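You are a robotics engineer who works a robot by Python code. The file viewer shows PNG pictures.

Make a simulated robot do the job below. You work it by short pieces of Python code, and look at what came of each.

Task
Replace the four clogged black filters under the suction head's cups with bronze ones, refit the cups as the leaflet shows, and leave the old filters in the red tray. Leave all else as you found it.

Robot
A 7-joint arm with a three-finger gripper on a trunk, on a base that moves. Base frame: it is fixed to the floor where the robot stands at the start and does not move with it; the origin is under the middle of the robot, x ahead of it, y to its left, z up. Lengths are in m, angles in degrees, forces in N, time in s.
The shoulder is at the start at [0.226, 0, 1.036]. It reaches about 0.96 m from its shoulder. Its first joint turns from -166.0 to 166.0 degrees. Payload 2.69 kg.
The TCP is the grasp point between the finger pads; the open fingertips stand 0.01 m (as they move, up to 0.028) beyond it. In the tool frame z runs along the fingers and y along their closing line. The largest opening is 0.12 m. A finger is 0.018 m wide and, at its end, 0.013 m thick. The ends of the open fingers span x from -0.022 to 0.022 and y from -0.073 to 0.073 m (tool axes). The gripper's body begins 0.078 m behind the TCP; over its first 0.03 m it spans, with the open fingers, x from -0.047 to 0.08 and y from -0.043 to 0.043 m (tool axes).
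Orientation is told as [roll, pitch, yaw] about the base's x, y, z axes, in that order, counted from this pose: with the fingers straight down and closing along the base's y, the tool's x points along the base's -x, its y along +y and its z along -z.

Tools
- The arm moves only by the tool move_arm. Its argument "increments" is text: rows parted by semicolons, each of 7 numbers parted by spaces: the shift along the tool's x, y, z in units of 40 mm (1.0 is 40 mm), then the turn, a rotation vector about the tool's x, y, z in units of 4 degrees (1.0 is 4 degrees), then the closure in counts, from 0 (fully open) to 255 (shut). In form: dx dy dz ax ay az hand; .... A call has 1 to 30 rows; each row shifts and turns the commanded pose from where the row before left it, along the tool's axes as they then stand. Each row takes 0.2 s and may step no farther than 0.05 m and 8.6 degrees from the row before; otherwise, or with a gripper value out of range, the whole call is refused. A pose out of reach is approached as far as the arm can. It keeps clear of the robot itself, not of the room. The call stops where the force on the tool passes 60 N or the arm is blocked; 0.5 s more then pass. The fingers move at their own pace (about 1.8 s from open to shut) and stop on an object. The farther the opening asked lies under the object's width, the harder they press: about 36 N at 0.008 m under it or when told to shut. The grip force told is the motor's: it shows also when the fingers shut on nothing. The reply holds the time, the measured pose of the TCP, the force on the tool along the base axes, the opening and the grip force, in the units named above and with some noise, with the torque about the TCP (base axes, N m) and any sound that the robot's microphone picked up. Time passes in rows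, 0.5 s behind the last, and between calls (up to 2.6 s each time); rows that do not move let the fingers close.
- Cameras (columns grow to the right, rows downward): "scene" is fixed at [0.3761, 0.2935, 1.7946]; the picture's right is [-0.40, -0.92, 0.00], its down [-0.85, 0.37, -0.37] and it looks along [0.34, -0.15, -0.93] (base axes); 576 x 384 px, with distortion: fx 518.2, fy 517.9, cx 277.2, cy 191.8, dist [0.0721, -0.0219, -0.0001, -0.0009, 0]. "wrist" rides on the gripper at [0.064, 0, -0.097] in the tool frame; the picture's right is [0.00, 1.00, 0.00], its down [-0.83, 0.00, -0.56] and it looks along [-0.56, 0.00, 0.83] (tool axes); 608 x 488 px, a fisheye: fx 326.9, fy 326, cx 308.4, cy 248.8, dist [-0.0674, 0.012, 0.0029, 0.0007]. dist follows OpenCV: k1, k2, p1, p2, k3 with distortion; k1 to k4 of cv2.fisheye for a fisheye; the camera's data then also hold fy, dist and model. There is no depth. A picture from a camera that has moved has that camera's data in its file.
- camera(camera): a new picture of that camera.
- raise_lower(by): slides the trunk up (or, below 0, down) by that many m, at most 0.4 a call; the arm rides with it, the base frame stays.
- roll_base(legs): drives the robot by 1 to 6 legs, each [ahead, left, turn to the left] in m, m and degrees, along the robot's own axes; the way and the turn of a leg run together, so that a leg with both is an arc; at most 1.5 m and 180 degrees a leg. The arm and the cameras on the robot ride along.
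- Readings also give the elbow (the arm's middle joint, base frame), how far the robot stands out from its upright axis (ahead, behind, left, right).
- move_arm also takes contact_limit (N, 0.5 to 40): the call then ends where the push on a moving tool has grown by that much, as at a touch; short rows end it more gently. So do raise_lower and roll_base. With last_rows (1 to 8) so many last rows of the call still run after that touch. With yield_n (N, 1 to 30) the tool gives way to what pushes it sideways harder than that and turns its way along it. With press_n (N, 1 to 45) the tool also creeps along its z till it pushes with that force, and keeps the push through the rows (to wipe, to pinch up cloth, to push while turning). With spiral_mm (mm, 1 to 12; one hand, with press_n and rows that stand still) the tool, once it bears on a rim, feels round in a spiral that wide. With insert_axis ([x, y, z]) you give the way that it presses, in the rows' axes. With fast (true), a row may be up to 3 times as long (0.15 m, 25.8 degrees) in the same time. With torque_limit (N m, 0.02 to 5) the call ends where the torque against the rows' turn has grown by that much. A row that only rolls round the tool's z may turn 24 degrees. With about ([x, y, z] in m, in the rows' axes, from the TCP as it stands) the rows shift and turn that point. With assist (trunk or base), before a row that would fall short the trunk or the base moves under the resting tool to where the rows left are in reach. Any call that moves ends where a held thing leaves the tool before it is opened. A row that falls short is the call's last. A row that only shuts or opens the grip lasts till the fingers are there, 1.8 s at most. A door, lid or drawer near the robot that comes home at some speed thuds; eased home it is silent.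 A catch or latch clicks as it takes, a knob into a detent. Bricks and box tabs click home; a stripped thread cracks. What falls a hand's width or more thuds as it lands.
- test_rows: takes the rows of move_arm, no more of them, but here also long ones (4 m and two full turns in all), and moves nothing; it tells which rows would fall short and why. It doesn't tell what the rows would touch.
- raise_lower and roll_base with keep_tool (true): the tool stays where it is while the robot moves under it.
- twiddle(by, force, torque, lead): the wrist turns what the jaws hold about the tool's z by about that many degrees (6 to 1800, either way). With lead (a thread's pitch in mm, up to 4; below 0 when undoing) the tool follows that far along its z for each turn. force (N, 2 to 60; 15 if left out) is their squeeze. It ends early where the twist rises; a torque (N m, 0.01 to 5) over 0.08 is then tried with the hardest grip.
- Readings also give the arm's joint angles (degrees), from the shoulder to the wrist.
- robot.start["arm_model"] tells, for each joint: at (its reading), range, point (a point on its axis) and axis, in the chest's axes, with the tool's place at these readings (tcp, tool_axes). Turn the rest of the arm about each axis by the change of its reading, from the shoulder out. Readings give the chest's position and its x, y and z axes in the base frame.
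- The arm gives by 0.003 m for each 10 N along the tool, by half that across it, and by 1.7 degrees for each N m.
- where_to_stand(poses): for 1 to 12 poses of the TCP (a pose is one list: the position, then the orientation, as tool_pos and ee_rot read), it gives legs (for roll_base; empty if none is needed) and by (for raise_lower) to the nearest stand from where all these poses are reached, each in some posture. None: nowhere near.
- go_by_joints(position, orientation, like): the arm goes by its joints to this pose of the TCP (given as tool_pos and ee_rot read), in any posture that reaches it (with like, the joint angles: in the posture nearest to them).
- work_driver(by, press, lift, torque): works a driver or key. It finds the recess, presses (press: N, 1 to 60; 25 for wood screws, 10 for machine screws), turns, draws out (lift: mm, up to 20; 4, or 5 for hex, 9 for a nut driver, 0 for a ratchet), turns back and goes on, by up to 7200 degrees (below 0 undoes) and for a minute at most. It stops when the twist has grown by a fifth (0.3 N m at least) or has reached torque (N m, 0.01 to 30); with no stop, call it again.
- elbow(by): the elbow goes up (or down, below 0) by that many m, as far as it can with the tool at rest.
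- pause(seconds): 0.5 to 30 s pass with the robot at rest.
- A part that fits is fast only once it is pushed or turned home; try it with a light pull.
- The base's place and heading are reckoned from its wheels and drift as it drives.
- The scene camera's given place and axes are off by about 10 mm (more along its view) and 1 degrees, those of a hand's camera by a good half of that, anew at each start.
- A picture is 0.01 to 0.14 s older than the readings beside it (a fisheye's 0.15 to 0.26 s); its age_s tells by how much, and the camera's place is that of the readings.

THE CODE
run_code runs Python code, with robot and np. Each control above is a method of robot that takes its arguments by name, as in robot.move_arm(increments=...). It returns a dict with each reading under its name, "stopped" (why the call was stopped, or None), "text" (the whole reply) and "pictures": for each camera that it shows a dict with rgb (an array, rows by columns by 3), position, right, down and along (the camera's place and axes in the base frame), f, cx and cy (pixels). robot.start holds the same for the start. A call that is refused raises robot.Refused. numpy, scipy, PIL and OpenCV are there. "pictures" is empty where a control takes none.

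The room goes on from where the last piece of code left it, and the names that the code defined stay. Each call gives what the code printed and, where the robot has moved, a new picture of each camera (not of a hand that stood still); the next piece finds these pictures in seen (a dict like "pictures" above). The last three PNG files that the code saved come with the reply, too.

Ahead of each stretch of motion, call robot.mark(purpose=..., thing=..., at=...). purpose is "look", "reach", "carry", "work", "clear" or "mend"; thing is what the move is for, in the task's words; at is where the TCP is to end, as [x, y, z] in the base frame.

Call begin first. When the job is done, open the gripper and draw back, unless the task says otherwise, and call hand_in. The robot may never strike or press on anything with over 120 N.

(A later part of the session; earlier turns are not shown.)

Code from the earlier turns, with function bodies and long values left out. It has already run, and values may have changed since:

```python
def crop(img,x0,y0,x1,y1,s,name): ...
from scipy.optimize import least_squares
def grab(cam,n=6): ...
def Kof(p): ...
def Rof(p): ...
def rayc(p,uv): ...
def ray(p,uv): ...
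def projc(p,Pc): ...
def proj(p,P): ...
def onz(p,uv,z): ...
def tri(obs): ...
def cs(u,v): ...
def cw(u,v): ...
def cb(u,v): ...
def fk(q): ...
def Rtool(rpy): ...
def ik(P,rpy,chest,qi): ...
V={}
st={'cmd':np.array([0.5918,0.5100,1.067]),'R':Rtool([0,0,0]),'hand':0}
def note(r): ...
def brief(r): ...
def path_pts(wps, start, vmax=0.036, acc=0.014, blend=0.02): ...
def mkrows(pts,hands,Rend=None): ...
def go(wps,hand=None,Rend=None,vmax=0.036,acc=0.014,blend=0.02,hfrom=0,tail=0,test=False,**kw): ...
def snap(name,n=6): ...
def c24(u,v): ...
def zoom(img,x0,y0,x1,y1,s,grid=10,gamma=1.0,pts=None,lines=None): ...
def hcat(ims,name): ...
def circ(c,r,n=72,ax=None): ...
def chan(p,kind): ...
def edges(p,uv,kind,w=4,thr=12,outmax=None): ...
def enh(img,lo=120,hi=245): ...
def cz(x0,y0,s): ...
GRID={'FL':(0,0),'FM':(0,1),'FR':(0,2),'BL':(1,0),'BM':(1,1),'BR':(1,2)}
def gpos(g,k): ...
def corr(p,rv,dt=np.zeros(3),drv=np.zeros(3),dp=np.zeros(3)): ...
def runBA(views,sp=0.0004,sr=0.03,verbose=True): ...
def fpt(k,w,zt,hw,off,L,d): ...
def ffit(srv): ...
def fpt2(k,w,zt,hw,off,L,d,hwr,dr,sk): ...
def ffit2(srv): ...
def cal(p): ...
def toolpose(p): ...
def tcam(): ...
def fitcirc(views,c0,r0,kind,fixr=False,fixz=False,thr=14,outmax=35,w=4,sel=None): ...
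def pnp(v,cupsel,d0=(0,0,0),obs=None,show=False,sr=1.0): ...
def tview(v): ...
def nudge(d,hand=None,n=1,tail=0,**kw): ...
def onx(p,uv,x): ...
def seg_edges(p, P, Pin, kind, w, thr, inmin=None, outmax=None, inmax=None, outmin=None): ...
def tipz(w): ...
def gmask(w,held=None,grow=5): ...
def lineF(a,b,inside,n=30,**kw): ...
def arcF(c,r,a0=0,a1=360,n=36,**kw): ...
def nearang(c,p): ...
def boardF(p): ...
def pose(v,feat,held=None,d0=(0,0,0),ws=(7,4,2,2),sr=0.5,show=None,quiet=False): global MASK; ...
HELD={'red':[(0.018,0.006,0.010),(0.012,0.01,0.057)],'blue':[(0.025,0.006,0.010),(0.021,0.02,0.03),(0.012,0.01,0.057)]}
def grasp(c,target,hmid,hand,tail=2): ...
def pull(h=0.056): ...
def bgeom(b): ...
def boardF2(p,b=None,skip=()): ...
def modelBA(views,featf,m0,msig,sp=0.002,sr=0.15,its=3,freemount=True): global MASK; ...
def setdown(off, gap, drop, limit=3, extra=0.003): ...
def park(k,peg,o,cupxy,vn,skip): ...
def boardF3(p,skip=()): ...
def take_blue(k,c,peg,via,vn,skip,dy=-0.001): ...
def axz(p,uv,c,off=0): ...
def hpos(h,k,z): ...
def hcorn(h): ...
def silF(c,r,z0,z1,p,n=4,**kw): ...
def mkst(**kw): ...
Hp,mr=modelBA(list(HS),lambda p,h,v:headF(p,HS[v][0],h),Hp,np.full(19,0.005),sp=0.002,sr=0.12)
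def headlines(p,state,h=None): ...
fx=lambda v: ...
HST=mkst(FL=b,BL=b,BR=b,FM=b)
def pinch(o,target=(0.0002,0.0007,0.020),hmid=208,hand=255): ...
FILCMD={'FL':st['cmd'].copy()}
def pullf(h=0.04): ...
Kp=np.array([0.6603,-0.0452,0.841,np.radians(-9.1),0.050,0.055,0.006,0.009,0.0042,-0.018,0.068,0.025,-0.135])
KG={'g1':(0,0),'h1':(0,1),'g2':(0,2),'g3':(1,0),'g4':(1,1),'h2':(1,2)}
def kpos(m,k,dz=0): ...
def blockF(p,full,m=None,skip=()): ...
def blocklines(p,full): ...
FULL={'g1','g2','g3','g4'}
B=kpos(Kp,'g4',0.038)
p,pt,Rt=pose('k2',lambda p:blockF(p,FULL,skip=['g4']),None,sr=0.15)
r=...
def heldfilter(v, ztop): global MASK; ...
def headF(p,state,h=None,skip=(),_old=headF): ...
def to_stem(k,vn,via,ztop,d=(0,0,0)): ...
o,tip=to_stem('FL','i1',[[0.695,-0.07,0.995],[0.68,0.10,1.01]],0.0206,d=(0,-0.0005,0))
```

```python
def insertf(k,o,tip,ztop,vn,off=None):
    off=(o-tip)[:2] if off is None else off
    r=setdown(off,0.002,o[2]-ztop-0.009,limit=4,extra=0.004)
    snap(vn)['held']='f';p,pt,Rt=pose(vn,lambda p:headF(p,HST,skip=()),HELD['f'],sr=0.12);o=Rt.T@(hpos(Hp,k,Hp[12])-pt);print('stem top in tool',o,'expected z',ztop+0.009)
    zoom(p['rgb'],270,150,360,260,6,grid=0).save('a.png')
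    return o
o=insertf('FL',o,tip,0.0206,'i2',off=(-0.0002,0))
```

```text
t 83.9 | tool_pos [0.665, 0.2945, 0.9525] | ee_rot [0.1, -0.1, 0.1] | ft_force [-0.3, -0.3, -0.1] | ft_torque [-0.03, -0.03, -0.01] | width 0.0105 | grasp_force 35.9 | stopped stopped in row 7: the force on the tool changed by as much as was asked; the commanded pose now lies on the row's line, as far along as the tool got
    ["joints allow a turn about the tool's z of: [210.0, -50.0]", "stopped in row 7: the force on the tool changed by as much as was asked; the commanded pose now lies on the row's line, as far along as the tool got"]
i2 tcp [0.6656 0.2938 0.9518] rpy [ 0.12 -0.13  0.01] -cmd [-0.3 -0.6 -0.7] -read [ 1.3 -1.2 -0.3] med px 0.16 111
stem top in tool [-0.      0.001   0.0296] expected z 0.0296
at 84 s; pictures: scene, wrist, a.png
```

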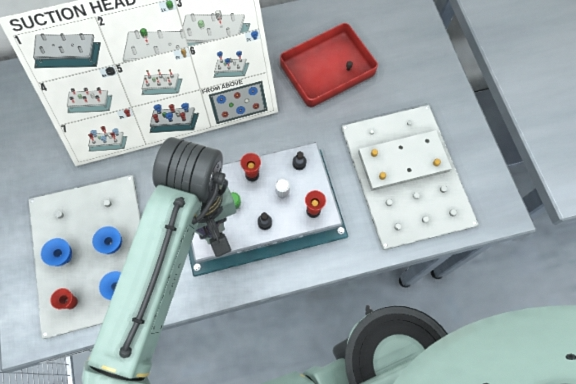

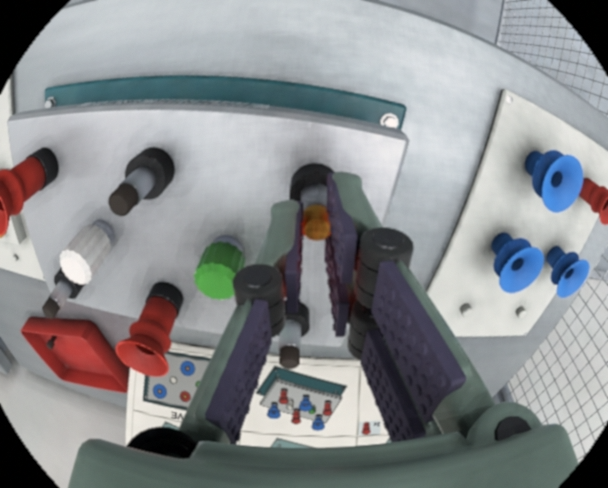

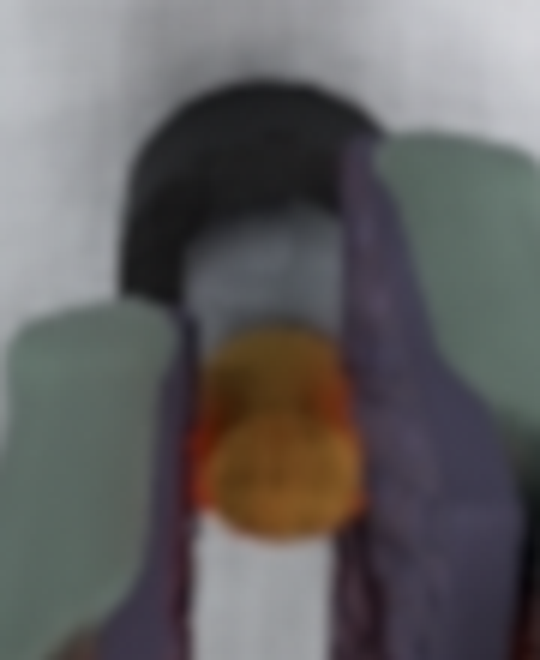

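```python
def to_old(k,vn,up=0.024,d=(0,0,0)):
    robot.mark(purpose='clear',thing='new bronze filter in its stem',at=list(st['cmd']+[0,0,up]))
    r=nudge([0,0,0],hand=190)
    B=hpos(Hp,k,0.9585)+d;z=st['cmd'][2]+up
    robot.mark(purpose='reach',thing='black filter '+k,at=list(hpos(Hp,k,0.952)))
    r=go([st['cmd']+[0,0,up],[B[0],B[1],z],B],blend=0.018,tail=2)
    snap(vn);p,pt,Rt=pose(vn,lambda p:headF(p,HST),None,sr=0.12);o=Rt.T@(hpos(Hp,k,Hp[14])-pt);print(o)
    zoom(p['rgb'],0,0,608,400,2.2,grid=0,lines=headlines(p,HST)).save('a.png')
    return o
HST['FL']='gold'
o=to_old('BL','f5')
```

```text
t 84.7 | tool_pos [0.6645, 0.2942, 0.9521] | ee_rot [0.1, -0.1, 0.1] | ft_force [-0.8, 0.0, 0.4] | ft_torque [0.0, -0.03, 0.0] | width 0.0306 | grasp_force 0.1 | stopped None
    ['mean force: [0.28, 0.12, -0.25]', "joints allow a turn about the tool's z of: [210.0, -50.0]"]
t 86.4 | tool_pos [0.76, 0.2802, 0.959] | ee_rot [0.1, -0.1, 0.1] | ft_force [0.1, 0.0, -1.0] | ft_torque [0.01, -0.02, 0.03] | width 0.0306 | grasp_force 0.0 | stopped None
    ['mean force: [-0.16, 0.06, -0.35]', "joints allow a turn about the tool's z of: [210.0, -60.0]"]
f5 tcp [0.7609 0.2788 0.9591] rpy [ 0.18 -0.04  0.01] -cmd [ 0.3 -0.9  0.6] -read [ 1.6 -0.3 -1.2] med px 0.16 142
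[0.0003 0.0008 0.0281]
at 86 s; pictures: scene, wrist, a.png
```

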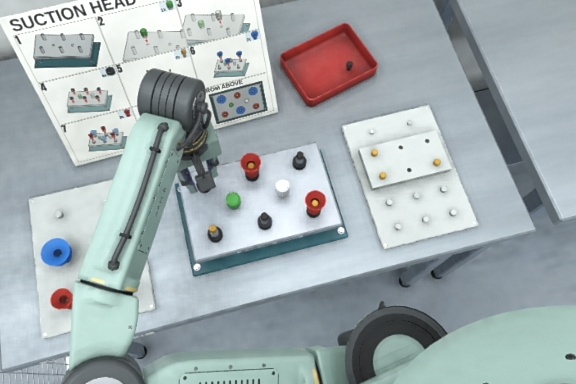

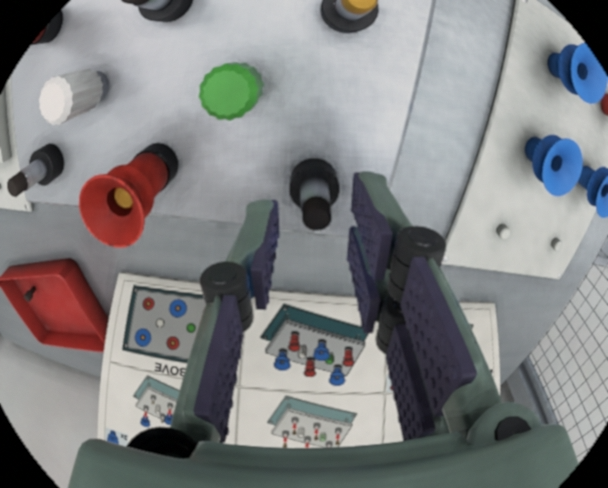

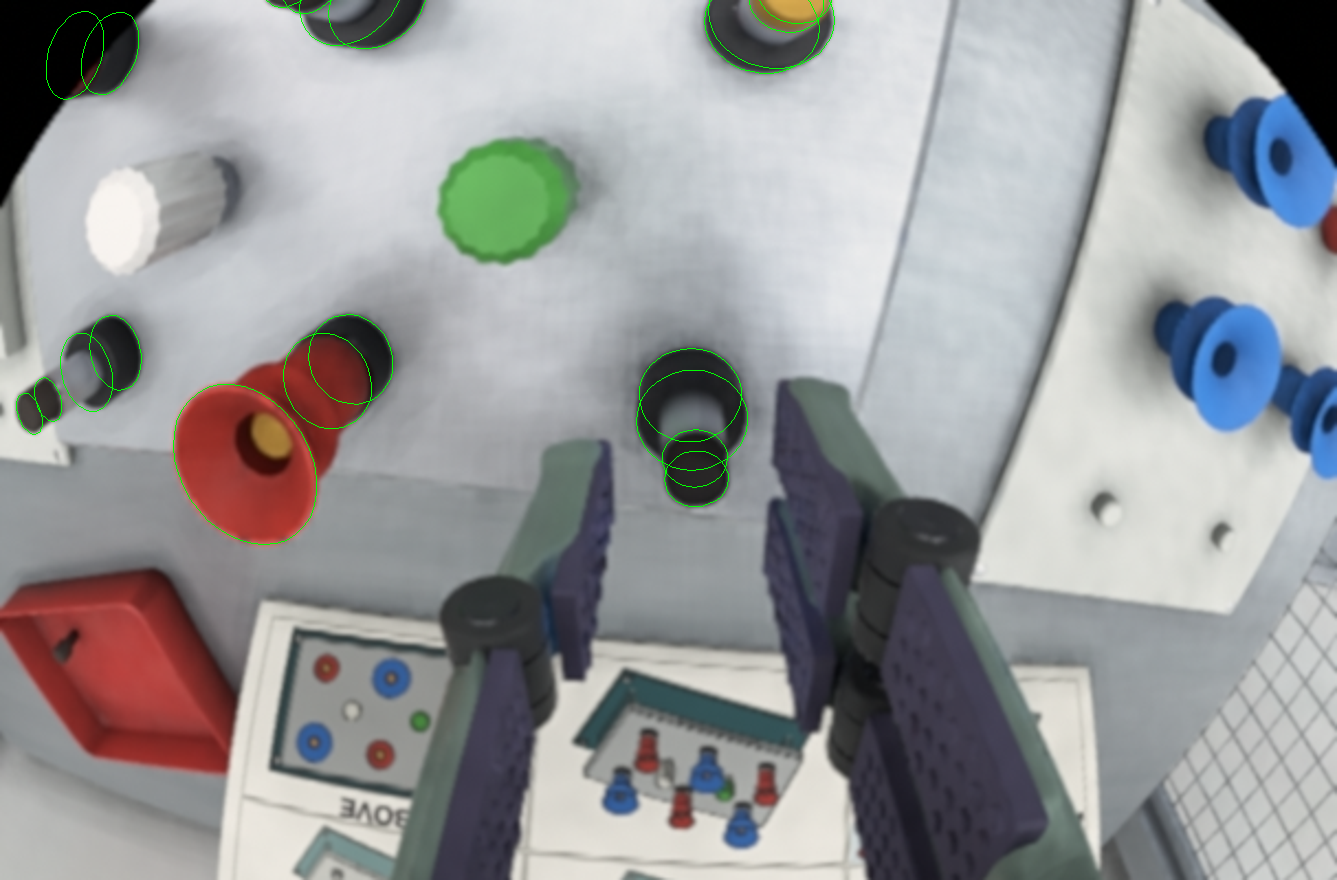

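```python
def old_out(k,o,vn,via,D):
    r=pinch(o,target=(0.0004,0.0005,0.021))
    snap(vn);p,pt,Rt=pose(vn,lambda p:headF(p,HST),None,sr=0.12);o=Rt.T@(hpos(Hp,k,Hp[14])-pt);print(o)
    if not(0.0098<r['width']<0.0122 and 0.0185<o[2]<0.0235): return False
    FILCMD[k]=st['cmd'].copy()
    robot.mark(purpose='carry',thing='old black filter to the red tray',at=list(D))
    c=st['cmd'].copy()
    r=go([c+[0,0,0.058]]+via+[[D[0],D[1],0.95],D],blend=0.03,acc=0.011);HST[k]='empty'
    snap(vn+'t')
    return (not r['stopped']) and r['width']>0.0095
def to_new(g,vn):
    robot.mark(purpose='clear',thing='old filter in the red tray',at=list(st['cmd']+[0,0,0.05]))
    r=nudge([0,0,0],hand=190)
    B=kpos(Kp,g,0.0385)+[-0.0004,0.002,0]
    robot.mark(purpose='reach',thing='bronze filter',at=list(B-[0,0,0.008]))
    r=go([st['cmd']+[0,0,0.053],[B[0],B[1],0.92],B],blend=0.03,tail=2)
    snap(vn);p,pt,Rt=pose(vn,lambda p:blockF(p,FULL),None,sr=0.15,ws=(9,6,3,2,2));o=Rt.T@(kpos(Kp,g,Kp[7])-pt);print(o)
    zoom(p['rgb'],100,40,560,330,2.5,grid=0,lines=blocklines(p,FULL)).save('a.png')
    return o
ok=old_out('BL',o,'f6',[[0.82,0.12,1.008]],np.array([0.908,-0.06,0.8675]))
print(ok)
if ok: o=to_new('g2','k4')
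```

```text
t 88.2 | tool_pos [0.7588, 0.2787, 0.9522] | ee_rot [0.1, -0.1, 0.1] | ft_force [0.1, -0.2, -0.5] | ft_torque [0.02, 0.02, 0.02] | width 0.011 | grasp_force 35.9 | stopped None
    ['mean force: [0.33, 0.38, -0.13]', "joints allow a turn about the tool's z of: [210.0, -70.0]"]
f6 tcp [0.7605 0.2787 0.9516] rpy [ 0.17 -0.21  0.05] -cmd [-0.2 -1.2  0.2] -read [ 0.6 -1.1  0.6] med px 0.12 106
[-0.      0.0009  0.0206]
t 91.9 | tool_pos [0.9071, -0.0607, 0.8678] | ee_rot [0.1, -0.1, 0.1] | ft_force [0.3, 0.6, -0.3] | ft_torque [-0.03, -0.02, 0.0] | width 0.011 | grasp_force 36.3 | stopped None
    ["joints allow a turn about the tool's z of: [230.0, -120.0]"]
True
t 92.7 | tool_pos [0.9071, -0.0607, 0.868] | ee_rot [0.1, -0.1, 0.1] | ft_force [0.6, -0.2, 0.3] | ft_torque [-0.03, -0.02, -0.01] | width 0.031 | grasp_force 0.1 | stopped None
    ['mean force: [0.08, 0.17, -0.32]', "joints allow a turn about the tool's z of: [230.0, -120.0]"]
t 95.8 | tool_pos [0.6421, -0.1516, 0.8801] | ee_rot [0.1, -0.1, 0.1] | ft_force [0.0, 0.6, -1.1] | ft_torque [0.0, 0.01, -0.01] | width 0.031 | grasp_force 0.1 | stopped None
    ['mean force: [-0.47, -0.15, -0.02]', "joints allow a turn about the tool's z of: [280.0, -70.0]"]
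k4 tcp [ 0.6433 -0.1531  0.8779] rpy [ 0.09 -0.39  0.02] -cmd [ 0.8 -1.2 -1.6] -read [ 0.5 -1.7 -0.3] med px 0.16 77
[ 0.0006 -0.0008  0.0279]
at 96 s; pictures: scene, wrist, a.png
```

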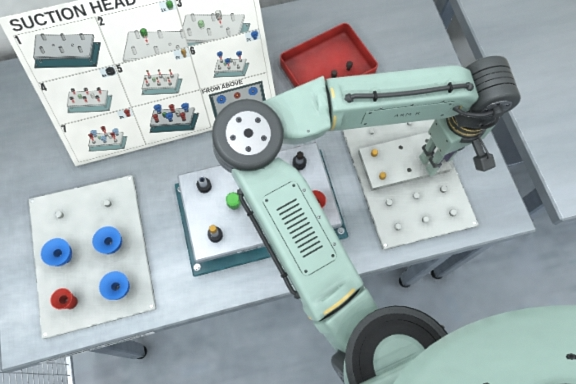

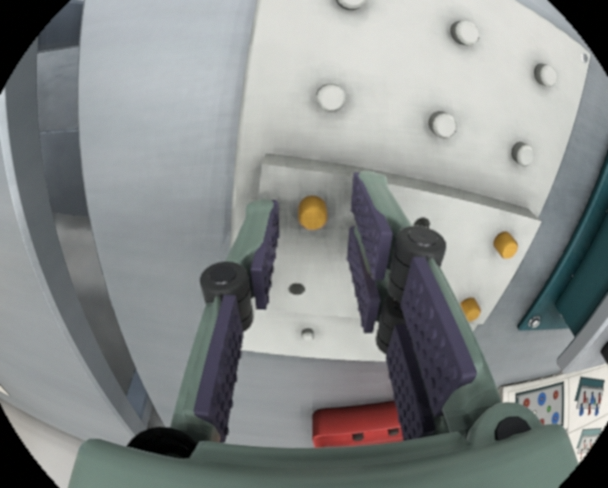

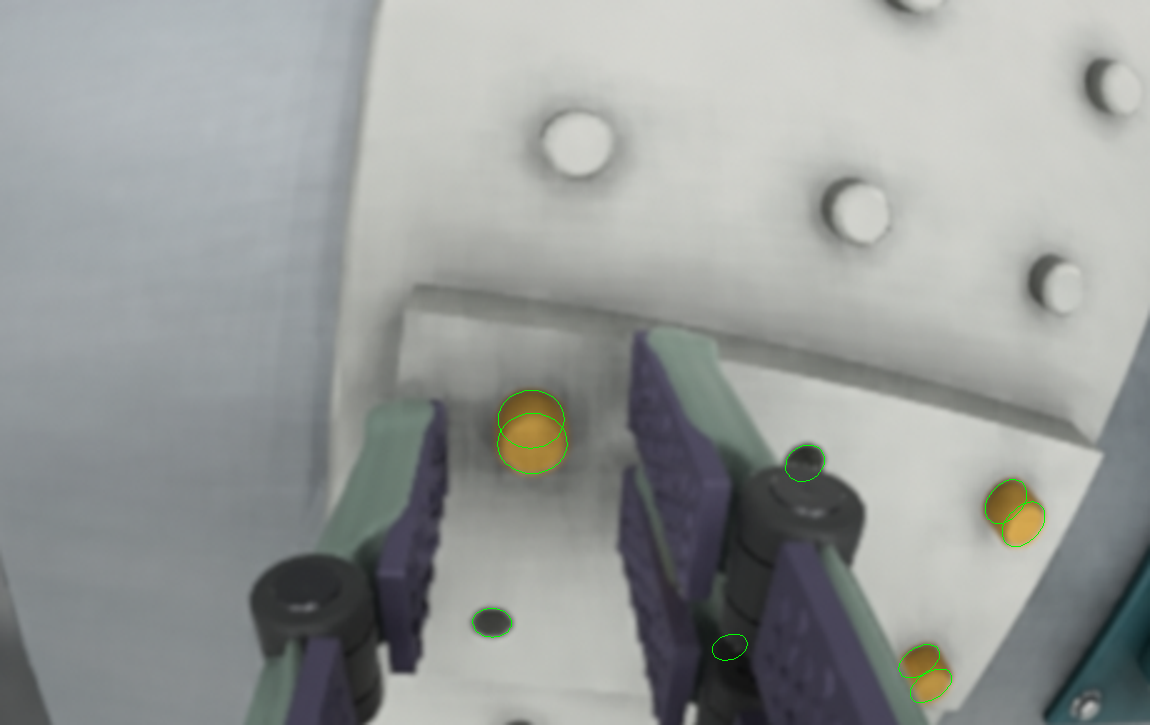

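```python
def new_in(g,k,o,vn,via,d=(0,0,0)):
    r=pinch(o,target=(0.0003,0.0005,0.0208))
    snap(vn);p,pt,Rt=pose(vn,lambda p:blockF(p,FULL),None,sr=0.15);o=Rt.T@(kpos(Kp,g,Kp[7])-pt);print(o)
    if not(0.0098<r['width']<0.0122 and 0.0185<o[2]<0.0235 and abs(r['ft_force'][2])<4): return None
    zt=o[2];FULL.discard(g)
    robot.mark(purpose='carry',thing='bronze filter to the stem '+k,at=list(hpos(Hp,k,0.952)))
    o,tip=to_stem(k,vn+'h',[st['cmd']+[0,0,0.065]]+via,zt,d=d)
    return o,tip,zt
o,tip,zt=new_in('g2','BL',o,'k5',[[0.675,-0.04,1.0],[0.71,0.11,1.01]],d=(0,0.0005,0))
```

```text
t 97.4 | tool_pos [0.6414, -0.152, 0.8713] | ee_rot [0.1, -0.1, 0.1] | ft_force [-0.2, 0.7, -1.1] | ft_torque [0.03, 0.04, -0.02] | width 0.0106 | grasp_force 35.3 | stopped None
    ['mean force: [-0.19, -0.12, -0.11]', "joints allow a turn about the tool's z of: [280.0, -70.0]"]
k5 tcp [ 0.643  -0.1544  0.87  ] rpy [0.11 0.05 0.06] -cmd [ 0.8 -1.3 -2.4] -read [ 1.3 -1.9 -3.7] med px 0.16 48
[0.0001 0.0006 0.02  ]
t 101.5 | tool_pos [0.7593, 0.2826, 0.968] | ee_rot [0.1, -0.1, 0.1] | ft_force [0.0, 0.0, 0.1] | ft_torque [0.03, -0.01, -0.03] | width 0.0106 | grasp_force 35.4 | stopped None
    ['mean force: [-0.01, 0.15, 0.06]', "joints allow a turn about the tool's z of: [210.0, -70.0]"]
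k5h tcp [0.7618 0.2807 0.9684] rpy [ 0.17 -0.14  0.01] -cmd [ 1.2  0.5 -0.3] -read [ 0.9 -0.8  1. ] med px 0.12 137
bore [ 0.0013 -0.0011  0.0462] tip [0.0003 0.0006 0.0415] top [-0.0001  0.0006  0.02  ]
at 102 s; pictures: scene, wrist, a.png
```

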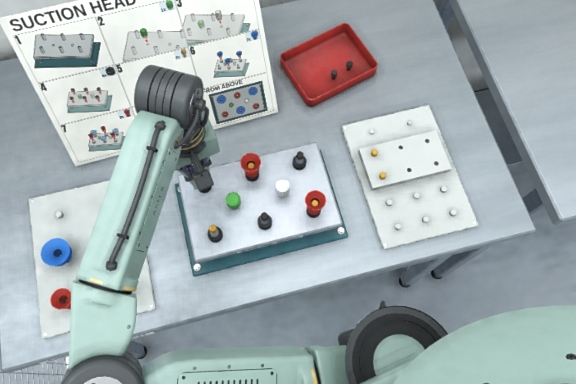

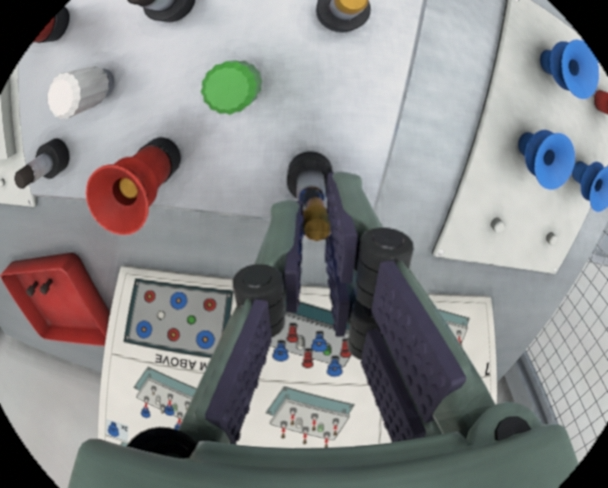

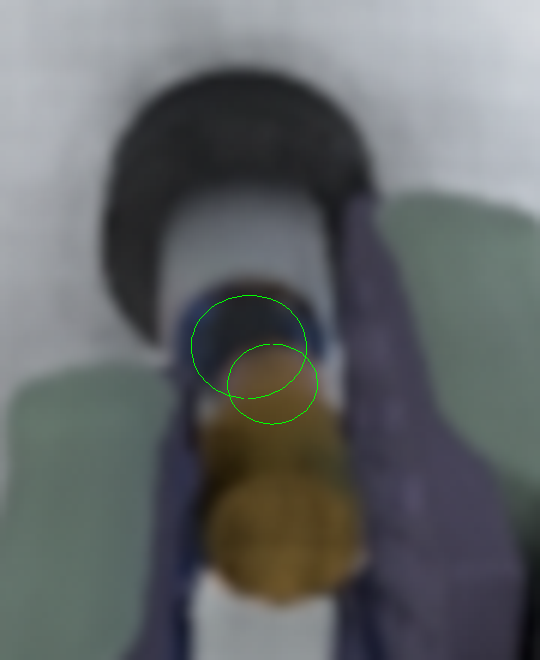

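```python
o2=insertf('BL',o,tip,zt,'i3',off=(0.001,-0.0016))
```

```text
t 103.5 | tool_pos [0.758, 0.2788, 0.9519] | ee_rot [0.1, -0.1, 0.1] | ft_force [0.4, 0.4, 0.1] | ft_torque [0.0, -0.01, 0.0] | width 0.0106 | grasp_force 35.8 | stopped stopped in row 7: the force on the tool changed by as much as was asked; the commanded pose now lies on the row's line, as far along as the tool got
    ["joints allow a turn about the tool's z of: [210.0, -90.0]", "stopped in row 7: the force on the tool changed by as much as was asked; the commanded pose now lies on the row's line, as far along as the tool got"]
i3 tcp [0.7596 0.2784 0.952 ] rpy [ 0.16 -0.21  0.02] -cmd [-0.  -0.2  0.4] -read [ 0.6  0.2 -0.8] med px 0.14 110
stem top in tool [-0.0009  0.0012  0.0298] expected z 0.029012459828514116
at 104 s; pictures: scene, wrist, a.png
```

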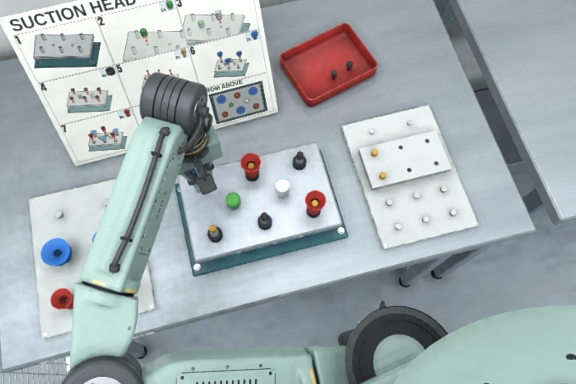

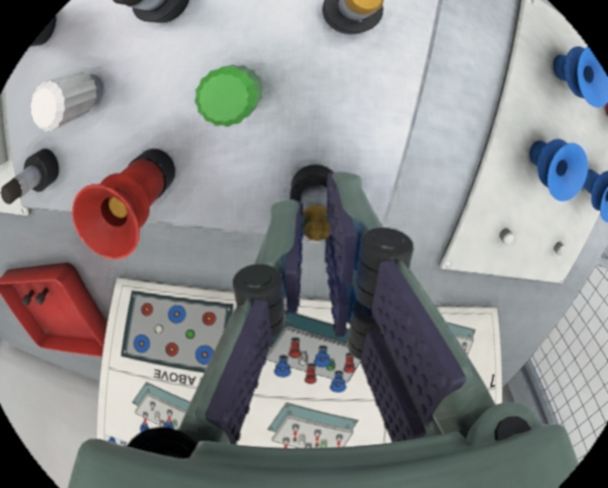

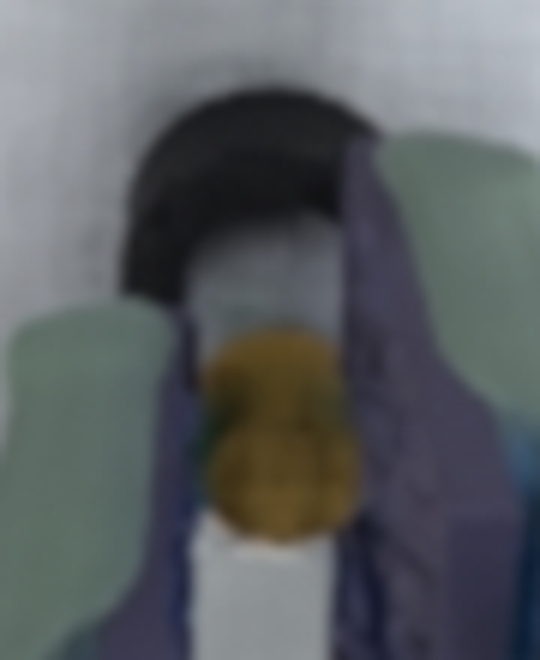

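```python
HST['BL']='gold'
o=to_old('FM','f7',up=0.028)
```

```text
t 104.3 | tool_pos [0.758, 0.2787, 0.9519] | ee_rot [0.1, -0.1, 0.1] | ft_force [0.3, 0.5, 0.1] | ft_torque [0.03, 0.03, 0.0] | width 0.0308 | grasp_force 0.0 | stopped None
    ['mean force: [0.06, 0.02, 0.3]', "joints allow a turn about the tool's z of: [210.0, -90.0]"]
t 106.4 | tool_pos [0.6502, 0.205, 0.9595] | ee_rot [0.2, -0.1, 0.1] | ft_force [-0.5, -0.5, -1.0] | ft_torque [-0.01, -0.01, 0.04] | width 0.0308 | grasp_force 0.0 | stopped None
    ['mean force: [-0.24, 0.25, -0.06]', "joints allow a turn about the tool's z of: [230.0, -40.0]"]
f7 tcp [0.651  0.2055 0.9592] rpy [ 0.13 -0.22  0.04] -cmd [-0.4 -0.2  0.7] -read [ 0.5 -1.3 -1.4] med px 0.2 163
[-0.0003  0.0002  0.0282]
at 106 s; pictures: scene, wrist, a.png
```

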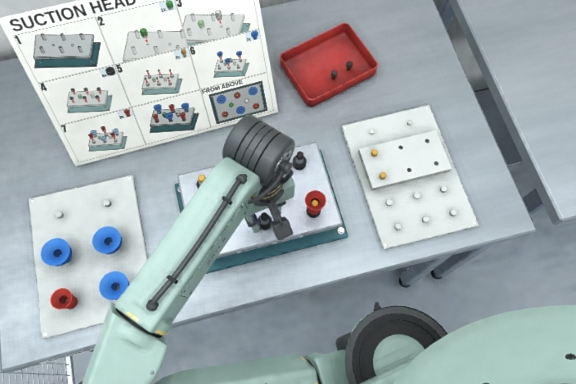

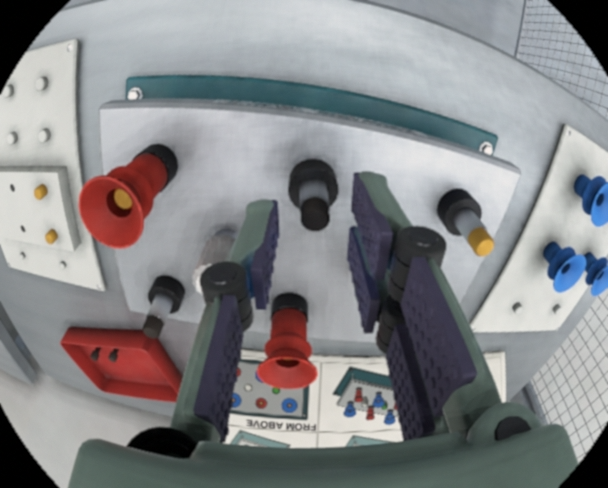

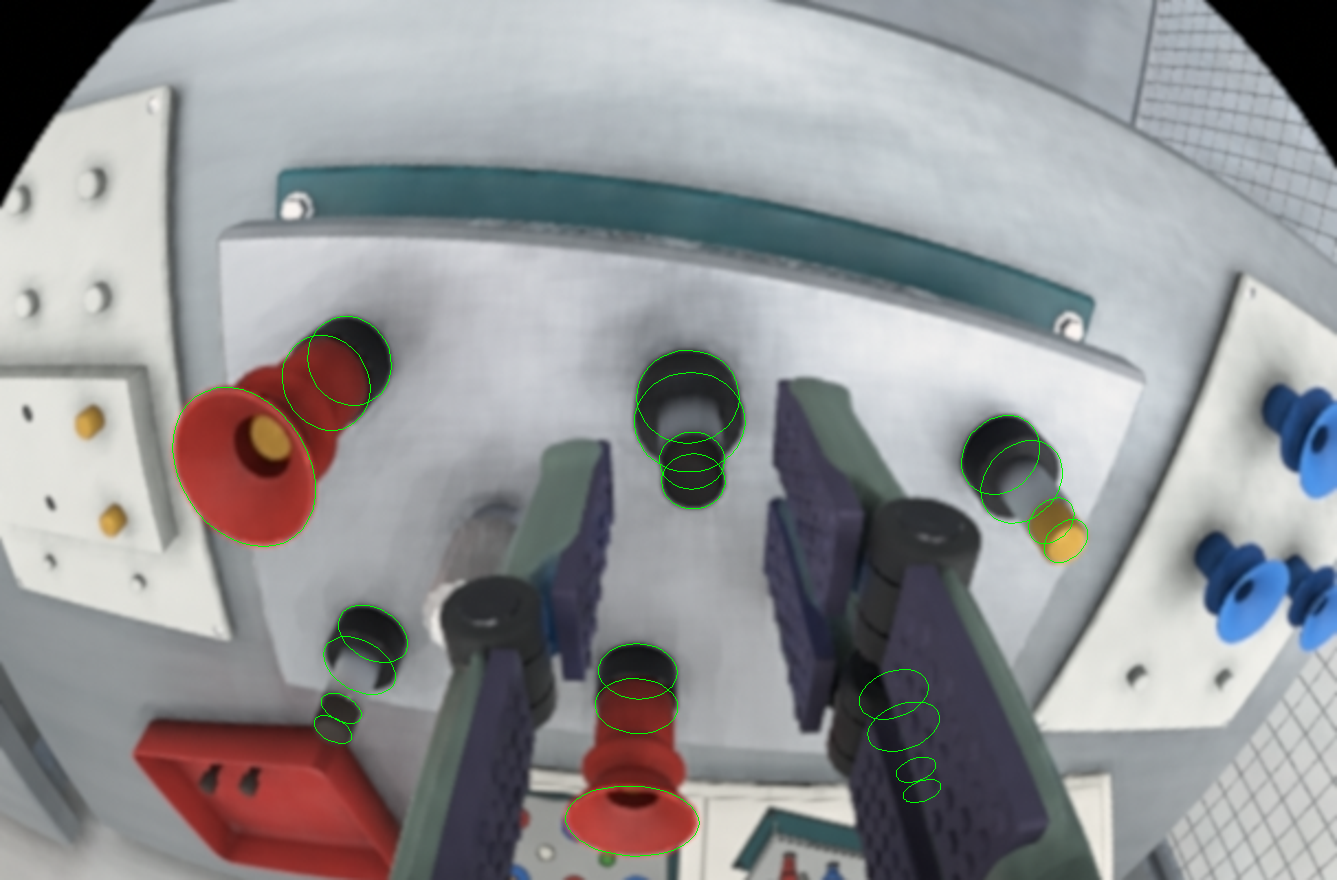

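```python
ok=old_out('FM',o,'f8',[[0.80,0.05,1.008]],np.array([0.955,-0.09,0.8675]))
print(ok)
if ok: o=to_new('g1','k6')
```

```text
t 108.2 | tool_pos [0.6504, 0.2063, 0.9509] | ee_rot [0.1, 0.0, 0.1] | ft_force [-0.3, -0.1, -0.1] | ft_torque [-0.02, 0.03, -0.04] | width 0.0114 | grasp_force 35.7 | stopped None
    ['mean force: [-0.42, 0.08, -0.31]', "joints allow a turn about the tool's z of: [230.0, -40.0]"]
f8 tcp [0.6521 0.2049 0.952 ] rpy [ 0.07 -0.14  0.03] -cmd [-0.  -0.5  0.7] -read [ 0.2 -0.6 -0.8] med px 0.19 142
[0.0008 0.0008 0.021 ]
t 112.3 | tool_pos [0.9547, -0.0899, 0.8691] | ee_rot [0.2, -0.1, 0.1] | ft_force [0.2, 0.5, -0.9] | ft_torque [0.0, -0.02, -0.01] | width 0.0114 | grasp_force 36.2 | stopped None
    ["joints allow a turn about the tool's z of: [220.0, -120.0]"]
True
t 113.1 | tool_pos [0.9547, -0.0899, 0.8692] | ee_rot [0.2, -0.1, 0.1] | ft_force [-0.9, 0.9, 0.3] | ft_torque [0.04, 0.0, 0.02] | width 0.0303 | grasp_force 0.0 | stopped None
    ['mean force: [0.11, -0.03, 0.04]', "joints allow a turn about the tool's z of: [220.0, -120.0]"]
t 116.2 | tool_pos [0.6611, -0.0439, 0.8808] | ee_rot [0.2, -0.1, 0.1] | ft_force [-0.3, 0.2, 0.5] | ft_torque [0.01, -0.02, -0.02] | width 0.0303 | grasp_force 0.1 | stopped None
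    ['mean force: [0.16, -0.12, -0.34]', "joints allow a turn about the tool's z of: [270.0, -80.0]"]
k6 tcp [ 0.6616 -0.0455  0.8787] rpy [ 0.09 -0.04 -0.01] -cmd [ 1.7 -2.3 -0.8] -read [ 0.  -1.4 -1.8] med px 0.14 111
[0.0014 0.0003 0.0287]
at 116 s; pictures: scene, wrist, a.png
```

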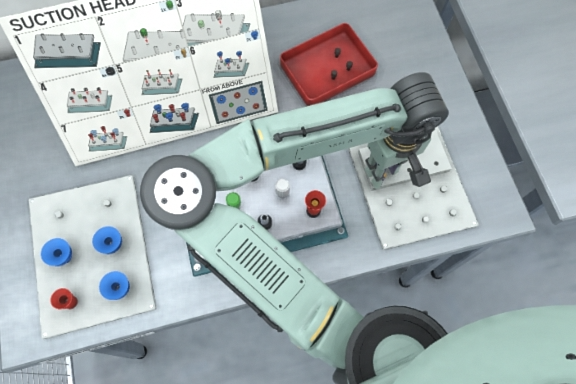

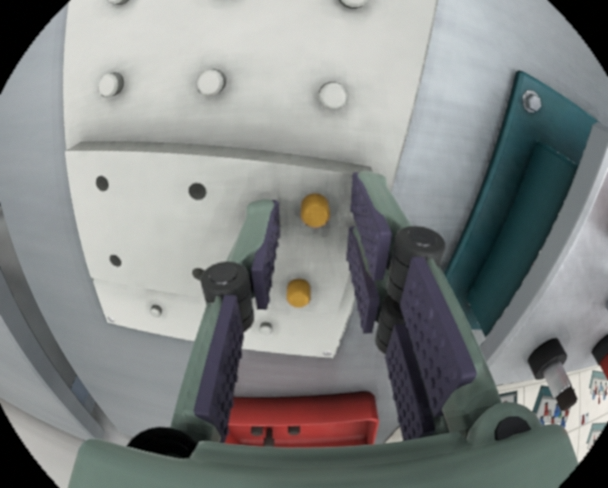

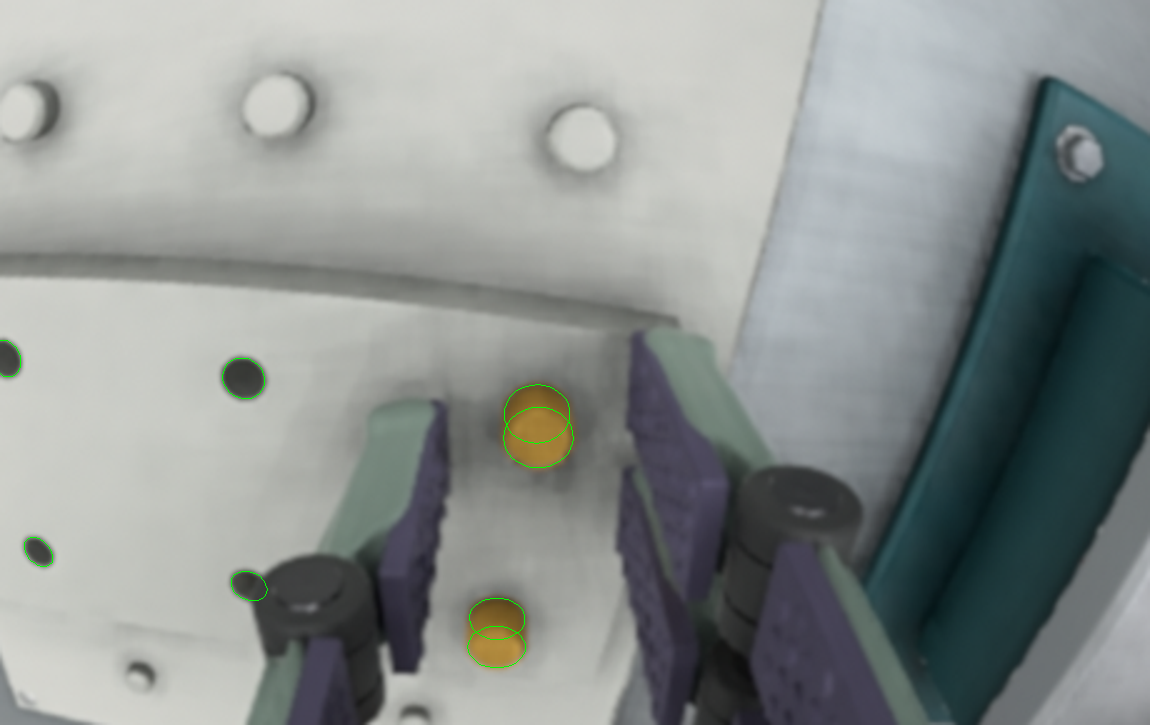

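```python
o[0]-=0.0003
o,tip,zt=new_in('g1','FM',o,'k7',[[0.658,0.0,1.005],[0.655,0.10,1.012]],d=(0,0,0))
```

```text
t 118.0 | tool_pos [0.6592, -0.0438, 0.8711] | ee_rot [0.2, -0.1, 0.0] | ft_force [0.0, -0.6, -0.3] | ft_torque [0.0, -0.01, -0.02] | width 0.0112 | grasp_force 36.1 | stopped None
    ['mean force: [-0.03, 0.03, -0.19]', "joints allow a turn about the tool's z of: [270.0, -80.0]"]
k7 tcp [ 0.6601 -0.0456  0.8708] rpy [ 0.21 -0.1  -0.04] -cmd [ 1.  -2.2 -0.8] -read [ 0.7 -2.8 -2.1] med px 0.11 89
[-0.0001  0.0003  0.0208]
t 121.1 | tool_pos [0.6495, 0.2056, 0.9698] | ee_rot [0.2, -0.1, 0.0] | ft_force [-0.5, 0.4, -0.3] | ft_torque [-0.02, -0.01, -0.01] | width 0.0112 | grasp_force 35.8 | stopped None
    ['mean force: [0.03, 0.28, -0.68]', "joints allow a turn about the tool's z of: [230.0, -50.0]"]
k7h tcp [0.6511 0.2048 0.9697] rpy [ 0.13 -0.24  0.01] -cmd [-0.3 -1.   0.2] -read [-0.1 -0.7 -0.7] med px 0.2 148
bore [-0.0001  0.0009  0.0475] tip [0.0006 0.0009 0.0423] top [-0.0001  0.0009  0.0208]
at 121 s; pictures: scene, wrist, a.png
```

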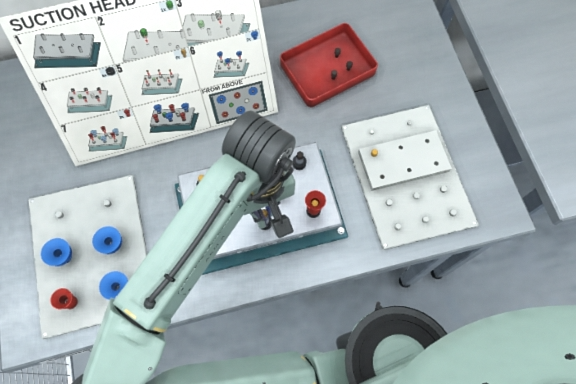

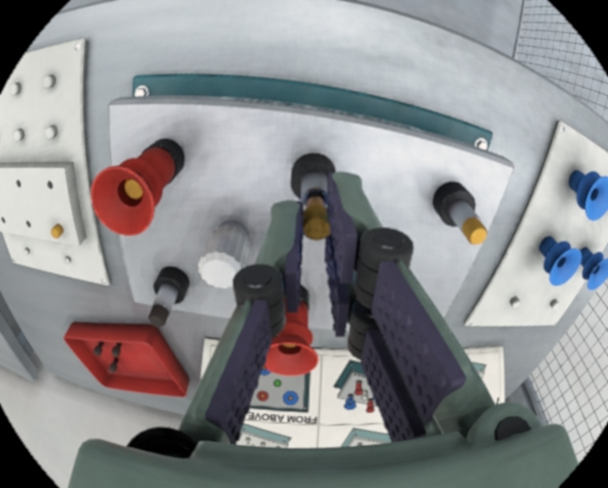

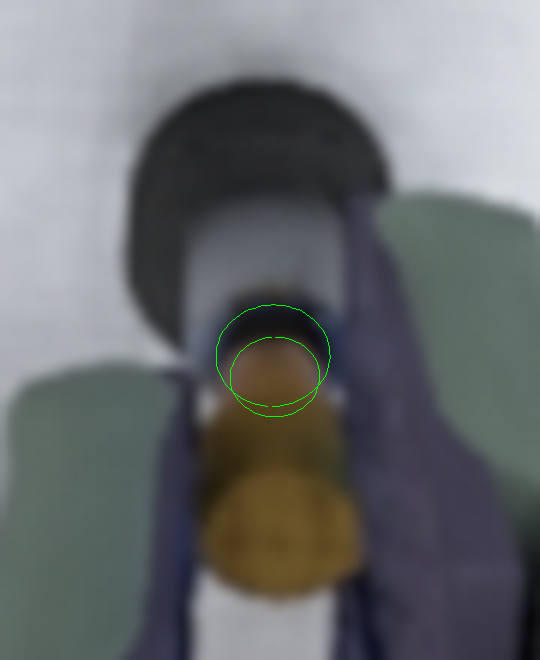

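```python
print('white top',tri([(fx('f1'),(82,259)),(fx('k5h'),(62,96)),(fx('w17'),(447,137)),(fx('k7h'),(217,271))]))
o2=insertf('FM',o,tip,zt,'i4',off=(-0.0004,0))
if abs(o2[2]-zt-0.009)<0.0015:
    HST['FM']='gold'
    o=to_old('BR','f9',up=0.034)
```

```text
white top (array([0.6921, 0.1535, 0.9277]), [array([-1.1,  1.3]), array([0.4, 0.4]), array([-1.9, -2.8]), array([2.3, 0.3])])
t 123.2 | tool_pos [0.6498, 0.2055, 0.9523] | ee_rot [0.3, 0.3, 0.0] | ft_force [-2.6, 0.0, -0.5] | ft_torque [0.01, 0.08, 0.04] | width 0.0112 | grasp_force 35.9 | stopped stopped in row 7: the force on the tool changed by as much as was asked; the commanded pose now lies on the row's line, as far along as the tool got
    ["joints allow a turn about the tool's z of: [230.0, -60.0]", "stopped in row 7: the force on the tool changed by as much as was asked; the commanded pose now lies on the row's line, as far along as the tool got"]
i4 tcp [0.6518 0.2051 0.9518] rpy [ 0.14  0.21 -0.03] -cmd [-0.  -0.6  0. ] -read [ 1.4 -1.  -0.6] med px 0.18 137
stem top in tool [0.0003 0.0005 0.0297] expected z 0.0298118529937733
t 123.9 | tool_pos [0.6524, 0.2056, 0.952] | ee_rot [-0.1, 0.0, 0.0] | ft_force [0.2, -0.1, 0.5] | ft_torque [-0.01, -0.03, 0.01] | width 0.0308 | grasp_force 0.1 | stopped None
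    ['mean force: [-1.06, 0.15, -0.14]', "joints allow a turn about the tool's z of: [230.0, -60.0]"]
t 126.0 | tool_pos [0.7312, 0.1017, 0.9583] | ee_rot [-0.1, 0.0, 0.0] | ft_force [-1.2, -0.4, -0.6] | ft_torque [-0.01, 0.01, -0.02] | width 0.0308 | grasp_force 0.1 | stopped None
    ['mean force: [0.25, -0.07, -0.48]', "joints allow a turn about the tool's z of: [240.0, -110.0]"]
f9 tcp [0.733  0.1008 0.9587] rpy [ 0.01 -0.15 -0.  ] -cmd [ 0.8 -0.8  0.2] -read [ 0.7 -2.3 -0.9] med px 0.18 172
[0.0009 0.0007 0.0278]
at 126 s; pictures: scene, wrist, a.png
```

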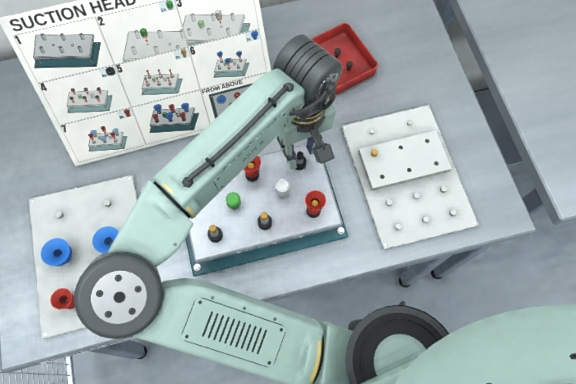

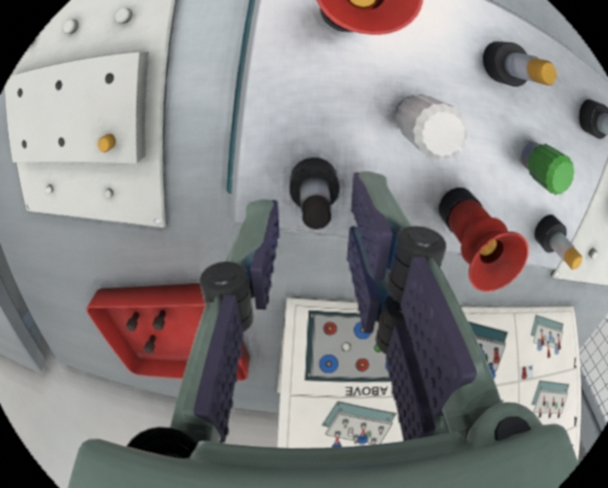

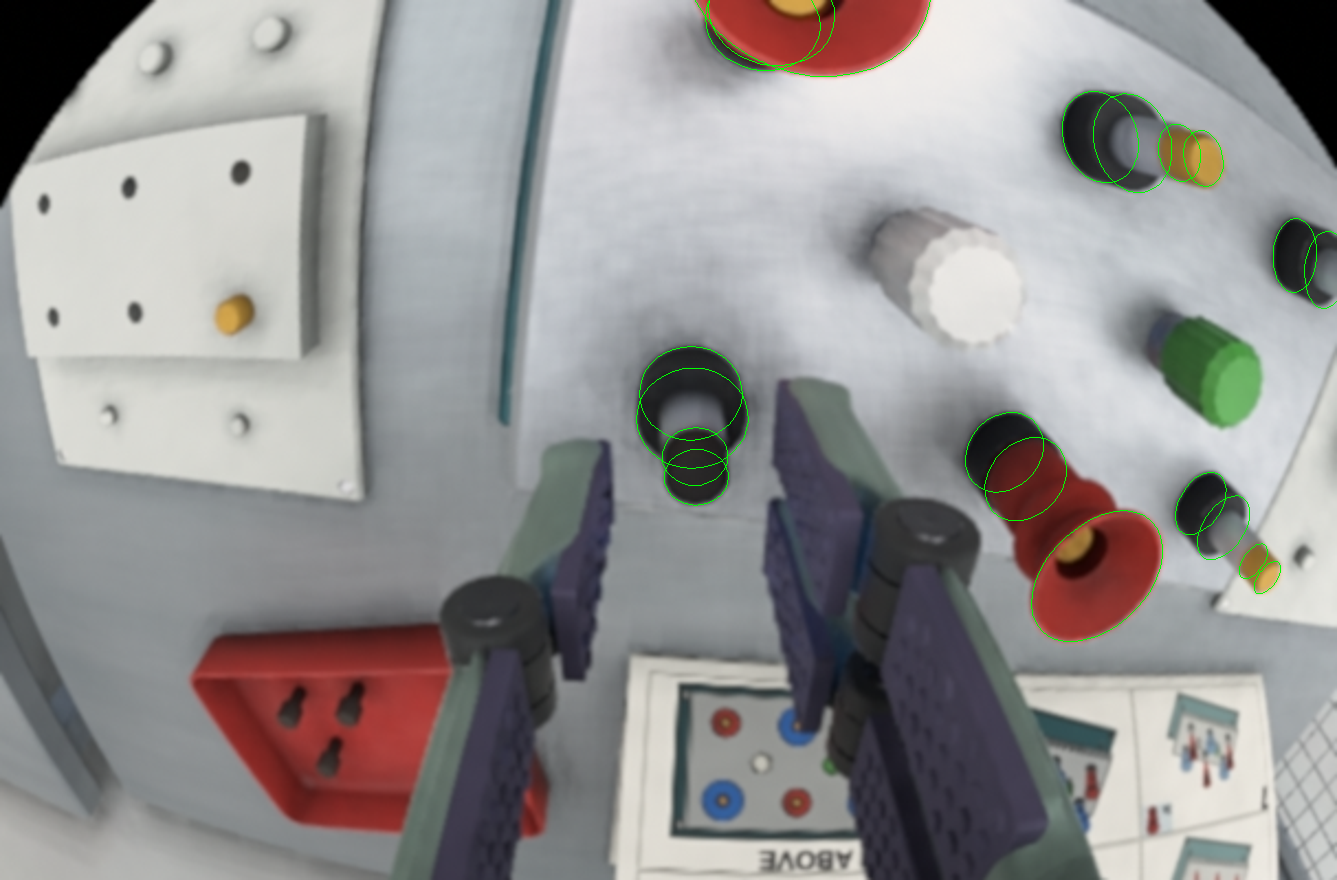

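```python
ok=old_out('BR',o,'f10',[[0.84,0.02,1.0]],np.array([0.95,-0.048,0.8675]))
print(ok)
if ok: o=to_new('g3','k8')
```

```text
t 128.2 | tool_pos [0.7309, 0.1016, 0.9529] | ee_rot [-0.1, 0.0, 0.0] | ft_force [-0.7, -0.1, -0.6] | ft_torque [-0.01, 0.0, 0.02] | width 0.0107 | grasp_force 36.4 | stopped None
    ['mean force: [0.08, -0.34, -0.12]', "joints allow a turn about the tool's z of: [240.0, -110.0]"]
f10 tcp [0.732  0.1013 0.9522] rpy [-0.04 -0.22 -0.02] -cmd [ 0.3 -0.5  0.5] -read [ 0.8 -1.9 -1. ] med px 0.15 154
[-0.0001  0.0002  0.0212]
t 131.7 | tool_pos [0.9487, -0.0471, 0.8664] | ee_rot [-0.1, 0.0, 0.0] | ft_force [-0.5, 1.2, 0.3] | ft_torque [0.0, 0.01, 0.01] | width 0.0107 | grasp_force 35.9 | stopped None
    ["joints allow a turn about the tool's z of: [220.0, -120.0]"]
True
t 132.7 | tool_pos [0.9487, -0.047, 0.8665] | ee_rot [-0.1, 0.0, 0.0] | ft_force [0.4, 0.0, 0.8] | ft_torque [0.01, 0.03, 0.0] | width 0.031 | grasp_force 0.1 | stopped None
    ['mean force: [0.29, -0.07, -0.11]', "joints allow a turn about the tool's z of: [220.0, -120.0]"]
t 135.6 | tool_pos [0.7093, -0.0514, 0.8794] | ee_rot [-0.1, 0.0, 0.0] | ft_force [0.2, 0.4, 0.1] | ft_torque [0.03, -0.03, -0.02] | width 0.031 | grasp_force 0.1 | stopped None
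    ['mean force: [0.43, 0.41, -0.32]', "joints allow a turn about the tool's z of: [260.0, -90.0]"]
k8 tcp [ 0.7101 -0.0529  0.8781] rpy [-0.05 -0.04 -0.18] -cmd [ 0.8 -1.8 -1.4] -read [-0.4 -4.1 -1.9] med px 0.24 107
[ 0.0005 -0.0002  0.0281]
at 136 s; pictures: scene, wrist, a.png
```

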